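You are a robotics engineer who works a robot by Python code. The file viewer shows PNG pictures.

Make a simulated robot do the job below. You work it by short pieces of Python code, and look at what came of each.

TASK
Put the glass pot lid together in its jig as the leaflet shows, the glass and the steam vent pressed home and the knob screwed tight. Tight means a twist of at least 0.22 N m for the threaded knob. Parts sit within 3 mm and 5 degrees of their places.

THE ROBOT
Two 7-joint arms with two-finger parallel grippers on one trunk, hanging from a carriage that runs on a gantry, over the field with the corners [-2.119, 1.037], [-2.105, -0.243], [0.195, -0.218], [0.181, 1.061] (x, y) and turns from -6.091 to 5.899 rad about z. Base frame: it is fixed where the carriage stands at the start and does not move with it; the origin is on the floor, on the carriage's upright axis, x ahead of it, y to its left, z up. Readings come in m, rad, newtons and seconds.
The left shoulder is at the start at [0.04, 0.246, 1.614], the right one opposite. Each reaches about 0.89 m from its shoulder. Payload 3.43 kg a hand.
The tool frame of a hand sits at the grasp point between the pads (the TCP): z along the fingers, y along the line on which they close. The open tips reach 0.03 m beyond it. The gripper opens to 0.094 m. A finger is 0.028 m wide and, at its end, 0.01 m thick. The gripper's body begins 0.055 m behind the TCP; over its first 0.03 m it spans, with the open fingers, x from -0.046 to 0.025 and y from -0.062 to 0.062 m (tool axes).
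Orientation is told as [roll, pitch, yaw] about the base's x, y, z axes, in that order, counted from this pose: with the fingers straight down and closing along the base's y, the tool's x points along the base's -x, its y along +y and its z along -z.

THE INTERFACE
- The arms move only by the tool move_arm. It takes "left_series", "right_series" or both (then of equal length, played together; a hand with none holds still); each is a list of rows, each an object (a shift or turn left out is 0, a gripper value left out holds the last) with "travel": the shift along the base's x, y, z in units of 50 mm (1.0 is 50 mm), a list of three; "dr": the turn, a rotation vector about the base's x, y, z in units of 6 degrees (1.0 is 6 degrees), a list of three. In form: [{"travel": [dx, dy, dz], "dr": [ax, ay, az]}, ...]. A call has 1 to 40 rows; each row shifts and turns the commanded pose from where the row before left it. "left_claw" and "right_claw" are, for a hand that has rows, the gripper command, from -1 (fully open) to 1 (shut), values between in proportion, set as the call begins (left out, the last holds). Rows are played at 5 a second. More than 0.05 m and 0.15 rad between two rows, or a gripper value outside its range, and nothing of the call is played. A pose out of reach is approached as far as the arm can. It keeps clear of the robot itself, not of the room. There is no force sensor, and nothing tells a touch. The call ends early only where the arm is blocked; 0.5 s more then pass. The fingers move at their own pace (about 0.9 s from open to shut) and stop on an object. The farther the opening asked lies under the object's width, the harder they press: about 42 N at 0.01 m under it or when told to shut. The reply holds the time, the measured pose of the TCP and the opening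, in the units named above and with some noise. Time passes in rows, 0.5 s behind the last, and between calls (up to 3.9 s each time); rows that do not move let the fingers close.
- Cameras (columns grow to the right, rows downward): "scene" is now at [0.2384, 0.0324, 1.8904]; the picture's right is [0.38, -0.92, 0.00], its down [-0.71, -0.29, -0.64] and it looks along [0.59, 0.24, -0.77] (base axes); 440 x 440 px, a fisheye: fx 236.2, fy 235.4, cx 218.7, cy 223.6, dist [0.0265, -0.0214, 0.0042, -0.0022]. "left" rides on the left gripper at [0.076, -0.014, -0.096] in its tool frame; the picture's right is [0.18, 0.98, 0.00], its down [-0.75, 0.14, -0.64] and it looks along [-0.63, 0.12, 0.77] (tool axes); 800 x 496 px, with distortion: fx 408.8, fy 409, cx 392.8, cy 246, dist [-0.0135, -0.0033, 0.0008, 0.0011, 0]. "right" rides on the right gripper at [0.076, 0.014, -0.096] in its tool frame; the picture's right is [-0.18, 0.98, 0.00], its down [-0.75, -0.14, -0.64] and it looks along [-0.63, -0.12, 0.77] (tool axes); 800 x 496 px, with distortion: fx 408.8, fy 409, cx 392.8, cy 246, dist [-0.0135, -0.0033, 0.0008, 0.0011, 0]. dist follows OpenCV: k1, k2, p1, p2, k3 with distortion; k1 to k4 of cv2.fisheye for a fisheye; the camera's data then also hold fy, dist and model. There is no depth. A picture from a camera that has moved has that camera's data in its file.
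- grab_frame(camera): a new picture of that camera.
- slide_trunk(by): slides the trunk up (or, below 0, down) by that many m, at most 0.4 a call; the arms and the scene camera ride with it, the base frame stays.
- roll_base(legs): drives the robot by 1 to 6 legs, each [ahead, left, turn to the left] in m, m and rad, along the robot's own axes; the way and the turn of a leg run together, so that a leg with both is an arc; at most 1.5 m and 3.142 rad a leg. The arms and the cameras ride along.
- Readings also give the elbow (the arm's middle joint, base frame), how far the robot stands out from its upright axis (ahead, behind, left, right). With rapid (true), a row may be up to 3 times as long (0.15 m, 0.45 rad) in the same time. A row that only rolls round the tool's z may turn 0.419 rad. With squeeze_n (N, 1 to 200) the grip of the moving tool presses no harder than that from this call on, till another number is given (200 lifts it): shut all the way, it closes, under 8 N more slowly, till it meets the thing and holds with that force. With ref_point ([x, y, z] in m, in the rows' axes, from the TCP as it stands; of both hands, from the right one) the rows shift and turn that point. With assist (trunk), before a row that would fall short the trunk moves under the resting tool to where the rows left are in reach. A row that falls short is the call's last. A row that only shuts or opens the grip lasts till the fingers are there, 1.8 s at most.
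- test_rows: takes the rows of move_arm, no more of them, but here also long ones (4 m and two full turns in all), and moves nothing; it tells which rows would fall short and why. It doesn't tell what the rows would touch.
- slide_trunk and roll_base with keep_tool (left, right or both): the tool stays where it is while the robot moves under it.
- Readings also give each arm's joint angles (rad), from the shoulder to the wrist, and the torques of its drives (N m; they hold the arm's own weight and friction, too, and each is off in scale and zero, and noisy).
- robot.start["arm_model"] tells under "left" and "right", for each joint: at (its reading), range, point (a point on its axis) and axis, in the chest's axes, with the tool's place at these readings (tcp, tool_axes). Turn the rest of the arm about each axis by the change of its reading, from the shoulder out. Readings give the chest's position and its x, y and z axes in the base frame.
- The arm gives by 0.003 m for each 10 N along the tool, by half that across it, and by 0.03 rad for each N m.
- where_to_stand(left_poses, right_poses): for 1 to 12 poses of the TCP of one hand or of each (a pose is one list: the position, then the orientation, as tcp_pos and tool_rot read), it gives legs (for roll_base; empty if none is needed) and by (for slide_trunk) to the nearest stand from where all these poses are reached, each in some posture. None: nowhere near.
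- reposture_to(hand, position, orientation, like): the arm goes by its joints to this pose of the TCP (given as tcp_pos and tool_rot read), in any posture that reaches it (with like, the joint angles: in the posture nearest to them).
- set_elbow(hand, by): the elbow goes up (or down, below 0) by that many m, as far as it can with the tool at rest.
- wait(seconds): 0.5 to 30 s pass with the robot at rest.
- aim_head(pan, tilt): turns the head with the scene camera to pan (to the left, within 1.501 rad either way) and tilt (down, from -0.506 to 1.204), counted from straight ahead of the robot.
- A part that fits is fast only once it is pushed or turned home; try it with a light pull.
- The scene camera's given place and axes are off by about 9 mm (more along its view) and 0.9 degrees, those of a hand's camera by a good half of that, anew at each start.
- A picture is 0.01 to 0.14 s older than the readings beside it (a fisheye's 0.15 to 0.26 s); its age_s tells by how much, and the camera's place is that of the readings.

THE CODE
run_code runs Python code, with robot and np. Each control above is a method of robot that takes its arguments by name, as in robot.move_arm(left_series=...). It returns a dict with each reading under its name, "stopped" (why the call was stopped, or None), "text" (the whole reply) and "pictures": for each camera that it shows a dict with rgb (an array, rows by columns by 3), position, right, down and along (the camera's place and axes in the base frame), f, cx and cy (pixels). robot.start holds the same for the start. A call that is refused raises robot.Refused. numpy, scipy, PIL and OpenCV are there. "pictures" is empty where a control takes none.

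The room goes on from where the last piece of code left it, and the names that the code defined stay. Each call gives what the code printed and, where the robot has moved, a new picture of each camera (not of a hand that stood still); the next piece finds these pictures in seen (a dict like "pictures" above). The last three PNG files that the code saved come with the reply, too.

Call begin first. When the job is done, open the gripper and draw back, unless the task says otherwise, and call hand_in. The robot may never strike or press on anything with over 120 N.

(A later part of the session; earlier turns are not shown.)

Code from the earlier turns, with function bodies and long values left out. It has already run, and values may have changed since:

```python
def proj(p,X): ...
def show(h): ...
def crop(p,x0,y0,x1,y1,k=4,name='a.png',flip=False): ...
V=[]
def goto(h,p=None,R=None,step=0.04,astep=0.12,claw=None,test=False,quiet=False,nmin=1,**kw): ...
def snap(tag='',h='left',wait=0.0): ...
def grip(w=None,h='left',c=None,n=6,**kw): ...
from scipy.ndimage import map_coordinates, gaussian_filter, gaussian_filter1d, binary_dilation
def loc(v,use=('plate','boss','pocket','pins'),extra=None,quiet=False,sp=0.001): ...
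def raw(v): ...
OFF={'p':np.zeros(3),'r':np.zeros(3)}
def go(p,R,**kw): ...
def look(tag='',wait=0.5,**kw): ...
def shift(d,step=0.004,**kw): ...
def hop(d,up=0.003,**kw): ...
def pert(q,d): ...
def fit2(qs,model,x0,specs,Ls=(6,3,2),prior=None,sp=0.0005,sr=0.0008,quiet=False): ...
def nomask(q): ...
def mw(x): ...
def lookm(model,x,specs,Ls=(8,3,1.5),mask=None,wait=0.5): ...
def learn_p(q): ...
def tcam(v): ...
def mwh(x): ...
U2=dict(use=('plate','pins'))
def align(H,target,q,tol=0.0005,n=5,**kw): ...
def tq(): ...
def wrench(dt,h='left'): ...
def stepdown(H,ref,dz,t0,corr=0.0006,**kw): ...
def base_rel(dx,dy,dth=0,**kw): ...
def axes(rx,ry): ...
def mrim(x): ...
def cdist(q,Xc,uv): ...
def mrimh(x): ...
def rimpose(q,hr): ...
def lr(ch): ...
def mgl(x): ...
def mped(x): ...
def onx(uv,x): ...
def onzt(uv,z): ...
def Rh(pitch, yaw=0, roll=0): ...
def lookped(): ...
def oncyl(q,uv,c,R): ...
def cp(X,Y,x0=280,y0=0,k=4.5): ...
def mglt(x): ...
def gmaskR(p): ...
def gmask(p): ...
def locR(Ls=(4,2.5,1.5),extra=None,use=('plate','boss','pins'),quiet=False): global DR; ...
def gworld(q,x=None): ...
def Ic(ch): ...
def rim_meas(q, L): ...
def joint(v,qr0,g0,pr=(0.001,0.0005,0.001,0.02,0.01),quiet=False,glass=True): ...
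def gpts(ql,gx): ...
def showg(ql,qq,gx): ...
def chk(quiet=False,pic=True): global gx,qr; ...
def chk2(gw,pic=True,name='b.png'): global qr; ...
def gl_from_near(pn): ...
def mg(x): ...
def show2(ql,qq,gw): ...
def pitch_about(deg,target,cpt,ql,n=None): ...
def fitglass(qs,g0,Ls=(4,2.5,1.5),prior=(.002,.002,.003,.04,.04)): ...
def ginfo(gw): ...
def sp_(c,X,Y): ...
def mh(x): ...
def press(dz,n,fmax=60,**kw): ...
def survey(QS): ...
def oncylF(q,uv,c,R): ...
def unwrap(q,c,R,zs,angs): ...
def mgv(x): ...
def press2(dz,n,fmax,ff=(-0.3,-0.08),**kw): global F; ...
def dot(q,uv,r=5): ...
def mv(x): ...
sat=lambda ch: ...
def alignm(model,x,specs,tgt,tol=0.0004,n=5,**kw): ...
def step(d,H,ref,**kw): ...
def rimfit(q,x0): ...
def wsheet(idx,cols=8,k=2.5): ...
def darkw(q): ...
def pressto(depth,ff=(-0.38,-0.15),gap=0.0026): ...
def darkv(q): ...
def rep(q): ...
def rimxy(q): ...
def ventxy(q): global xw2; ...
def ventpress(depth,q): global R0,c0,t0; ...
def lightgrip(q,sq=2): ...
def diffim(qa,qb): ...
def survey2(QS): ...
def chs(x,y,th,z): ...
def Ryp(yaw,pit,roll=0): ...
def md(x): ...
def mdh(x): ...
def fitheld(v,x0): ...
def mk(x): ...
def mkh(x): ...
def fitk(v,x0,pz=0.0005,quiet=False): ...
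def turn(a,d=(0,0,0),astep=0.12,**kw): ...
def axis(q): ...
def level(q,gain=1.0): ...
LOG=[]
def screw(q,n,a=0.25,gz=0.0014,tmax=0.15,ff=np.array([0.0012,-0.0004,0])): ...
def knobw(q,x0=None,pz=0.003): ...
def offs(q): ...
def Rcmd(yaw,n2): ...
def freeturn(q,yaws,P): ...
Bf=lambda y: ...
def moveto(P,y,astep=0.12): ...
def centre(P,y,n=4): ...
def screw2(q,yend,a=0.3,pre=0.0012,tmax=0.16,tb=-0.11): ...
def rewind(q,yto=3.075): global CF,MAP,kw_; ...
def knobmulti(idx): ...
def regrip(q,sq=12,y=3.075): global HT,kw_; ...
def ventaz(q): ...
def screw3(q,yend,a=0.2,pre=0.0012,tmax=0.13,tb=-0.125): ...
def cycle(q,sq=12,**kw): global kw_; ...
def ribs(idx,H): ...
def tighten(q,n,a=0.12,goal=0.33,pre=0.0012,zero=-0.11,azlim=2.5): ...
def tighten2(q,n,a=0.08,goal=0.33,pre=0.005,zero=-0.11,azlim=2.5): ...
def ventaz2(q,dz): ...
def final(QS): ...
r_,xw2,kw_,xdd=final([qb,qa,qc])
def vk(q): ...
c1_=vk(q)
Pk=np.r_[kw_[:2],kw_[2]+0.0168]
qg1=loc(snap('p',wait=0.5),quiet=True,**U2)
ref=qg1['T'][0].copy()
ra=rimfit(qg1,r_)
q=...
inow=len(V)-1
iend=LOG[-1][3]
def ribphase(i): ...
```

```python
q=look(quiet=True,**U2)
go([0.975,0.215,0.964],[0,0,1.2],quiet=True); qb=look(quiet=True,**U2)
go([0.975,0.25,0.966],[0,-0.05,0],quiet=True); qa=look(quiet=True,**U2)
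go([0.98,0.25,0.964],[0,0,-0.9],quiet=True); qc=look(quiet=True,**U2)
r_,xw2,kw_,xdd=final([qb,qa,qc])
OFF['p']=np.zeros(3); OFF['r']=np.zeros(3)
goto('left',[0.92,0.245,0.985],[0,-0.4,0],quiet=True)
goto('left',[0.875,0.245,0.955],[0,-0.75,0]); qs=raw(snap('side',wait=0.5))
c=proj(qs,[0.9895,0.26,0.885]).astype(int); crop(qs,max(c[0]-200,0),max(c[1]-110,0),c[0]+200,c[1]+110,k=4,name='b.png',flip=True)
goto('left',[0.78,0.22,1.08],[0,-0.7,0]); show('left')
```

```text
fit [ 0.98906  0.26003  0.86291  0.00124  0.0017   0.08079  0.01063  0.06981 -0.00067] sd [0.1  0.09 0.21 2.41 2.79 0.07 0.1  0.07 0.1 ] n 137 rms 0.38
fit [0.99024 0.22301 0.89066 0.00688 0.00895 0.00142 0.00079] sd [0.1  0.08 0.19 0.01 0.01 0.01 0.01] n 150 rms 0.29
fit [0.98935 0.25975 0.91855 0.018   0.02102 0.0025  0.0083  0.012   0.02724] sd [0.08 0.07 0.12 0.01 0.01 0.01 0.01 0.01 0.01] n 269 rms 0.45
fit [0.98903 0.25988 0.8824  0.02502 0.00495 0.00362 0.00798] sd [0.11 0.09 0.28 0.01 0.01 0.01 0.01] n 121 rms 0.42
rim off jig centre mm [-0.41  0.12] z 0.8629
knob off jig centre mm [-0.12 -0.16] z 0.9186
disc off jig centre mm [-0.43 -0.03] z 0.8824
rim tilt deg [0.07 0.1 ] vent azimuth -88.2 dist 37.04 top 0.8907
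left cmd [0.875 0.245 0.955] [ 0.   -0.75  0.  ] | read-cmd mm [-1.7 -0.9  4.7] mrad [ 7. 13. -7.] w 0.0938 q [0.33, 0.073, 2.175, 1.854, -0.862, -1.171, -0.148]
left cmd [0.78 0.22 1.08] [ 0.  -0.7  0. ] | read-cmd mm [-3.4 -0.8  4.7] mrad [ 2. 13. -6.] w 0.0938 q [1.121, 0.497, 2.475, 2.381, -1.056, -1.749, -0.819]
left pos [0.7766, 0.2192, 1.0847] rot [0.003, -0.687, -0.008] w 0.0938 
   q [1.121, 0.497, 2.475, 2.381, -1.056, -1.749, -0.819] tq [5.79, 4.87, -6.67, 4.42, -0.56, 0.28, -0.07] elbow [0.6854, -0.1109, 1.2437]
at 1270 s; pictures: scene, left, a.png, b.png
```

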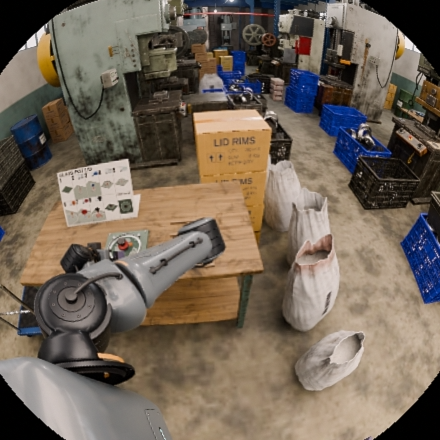

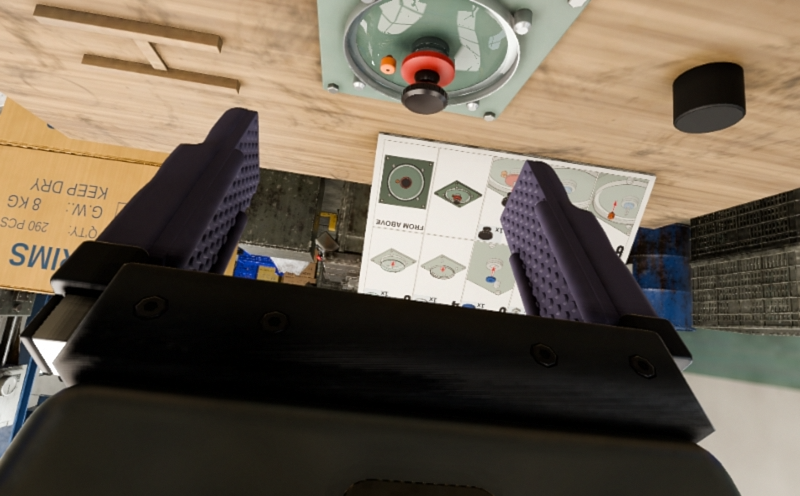

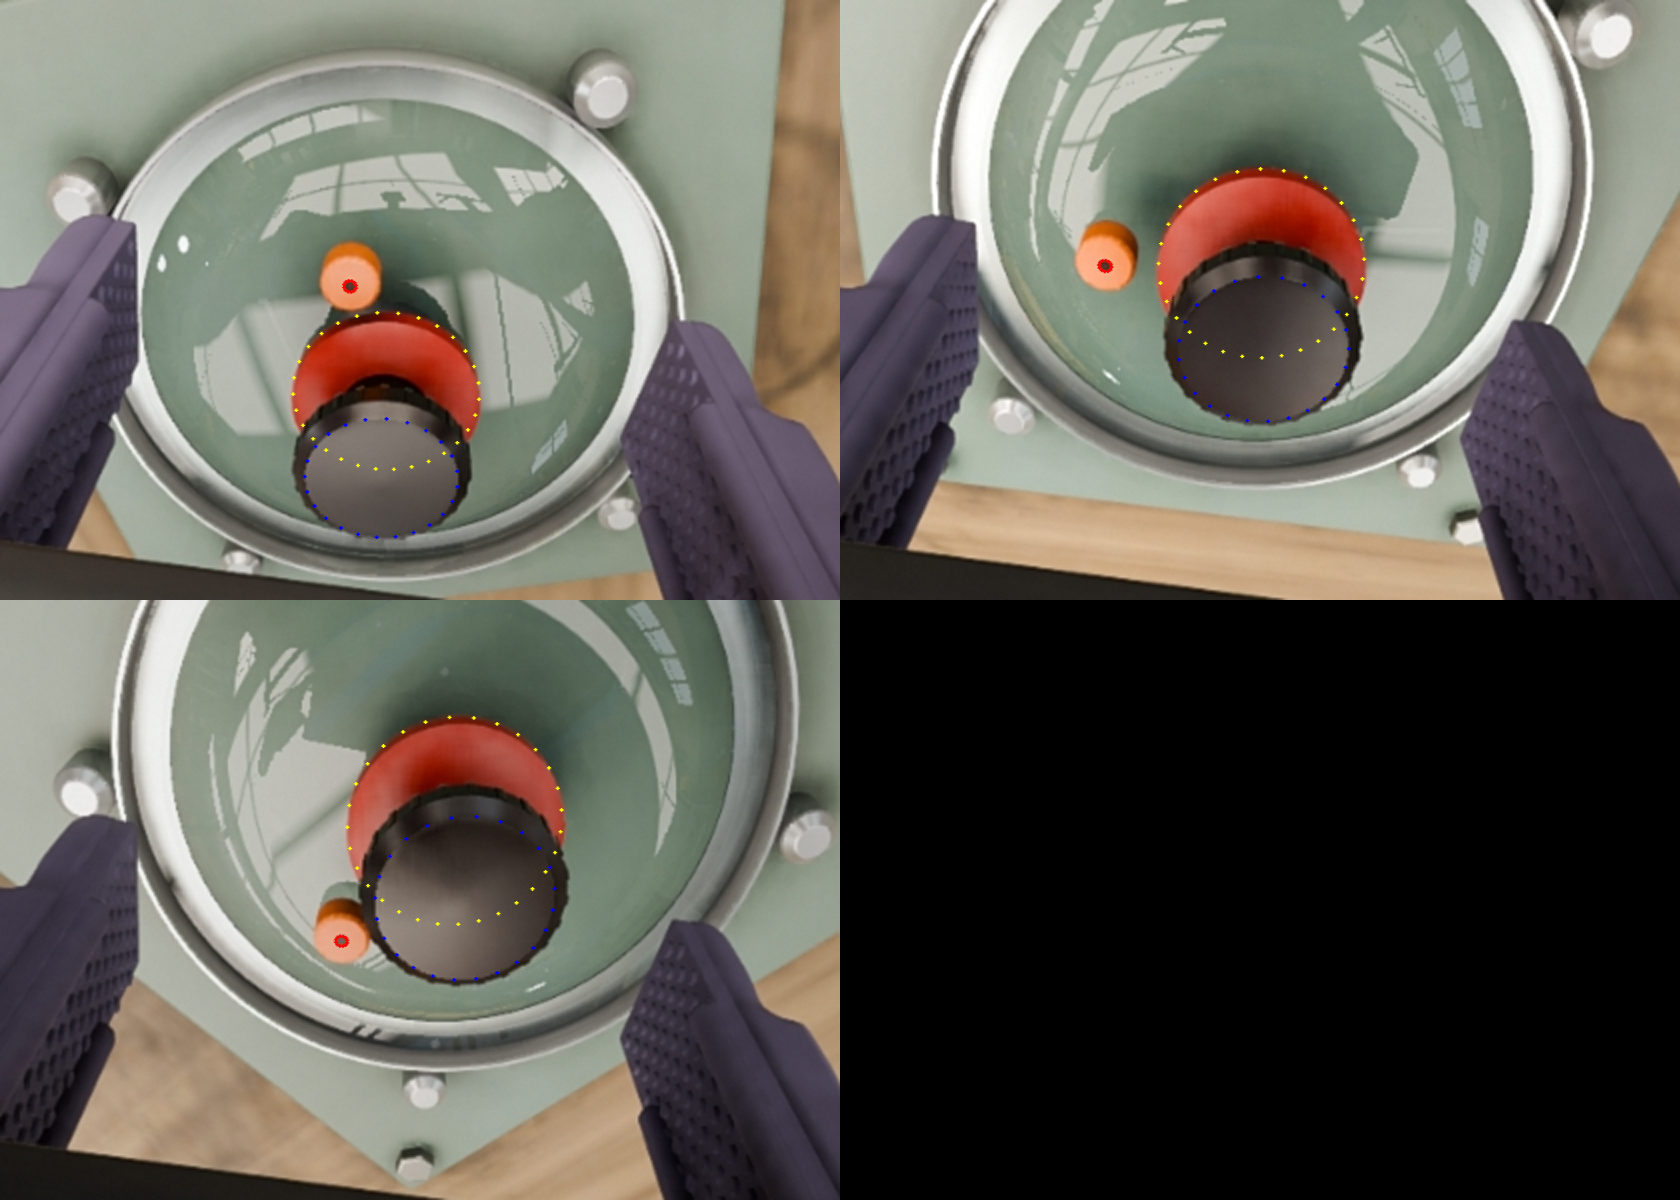

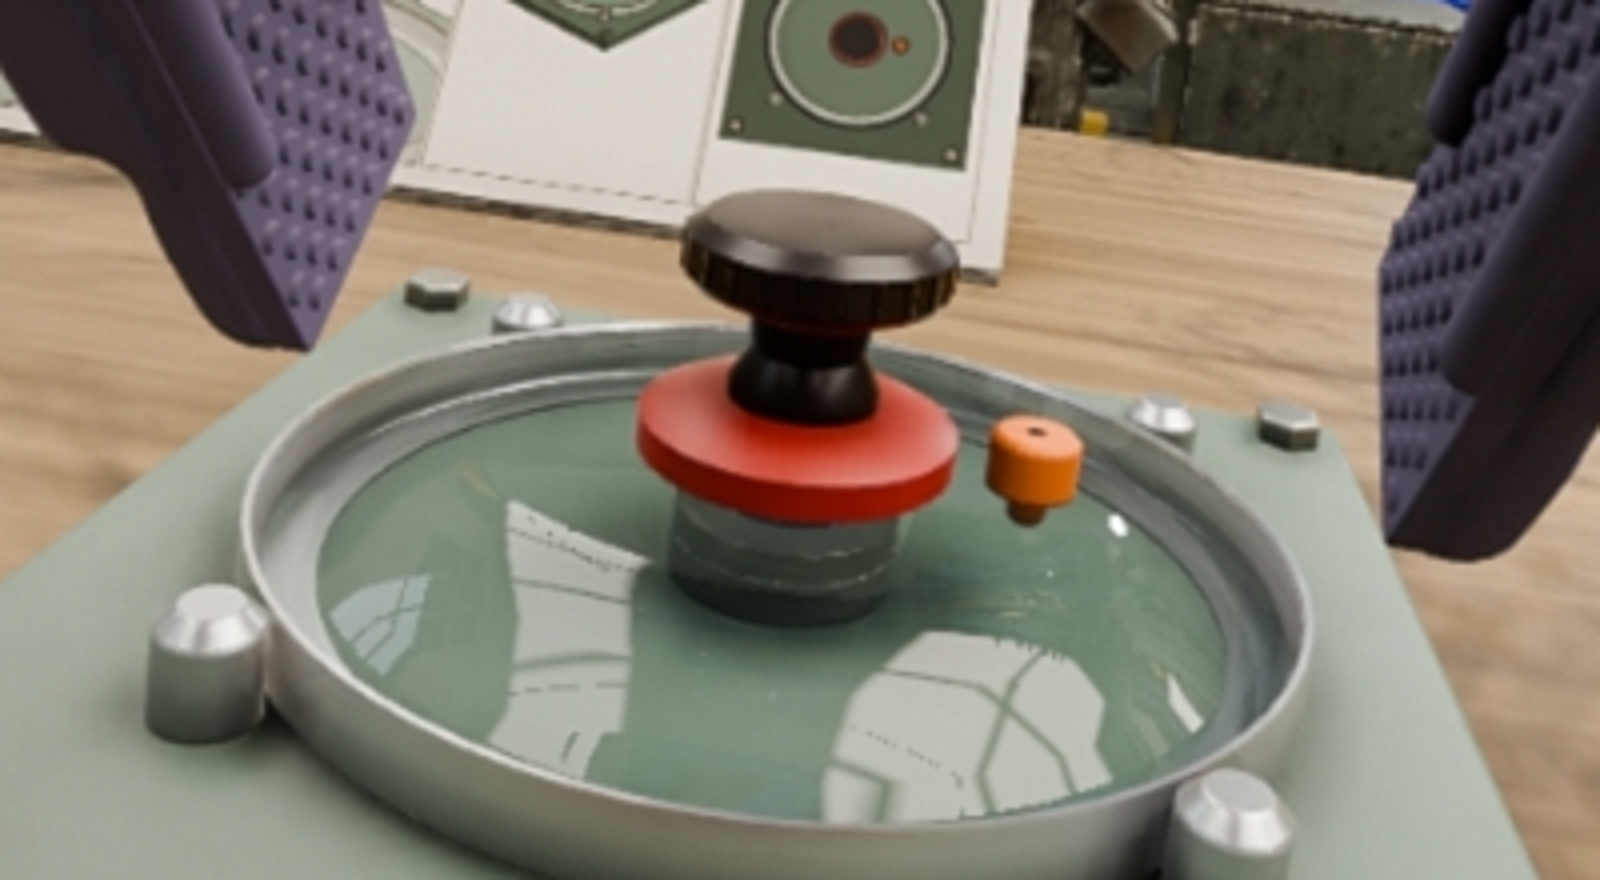

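Request:
hand_in()

```text
Handed in.
```

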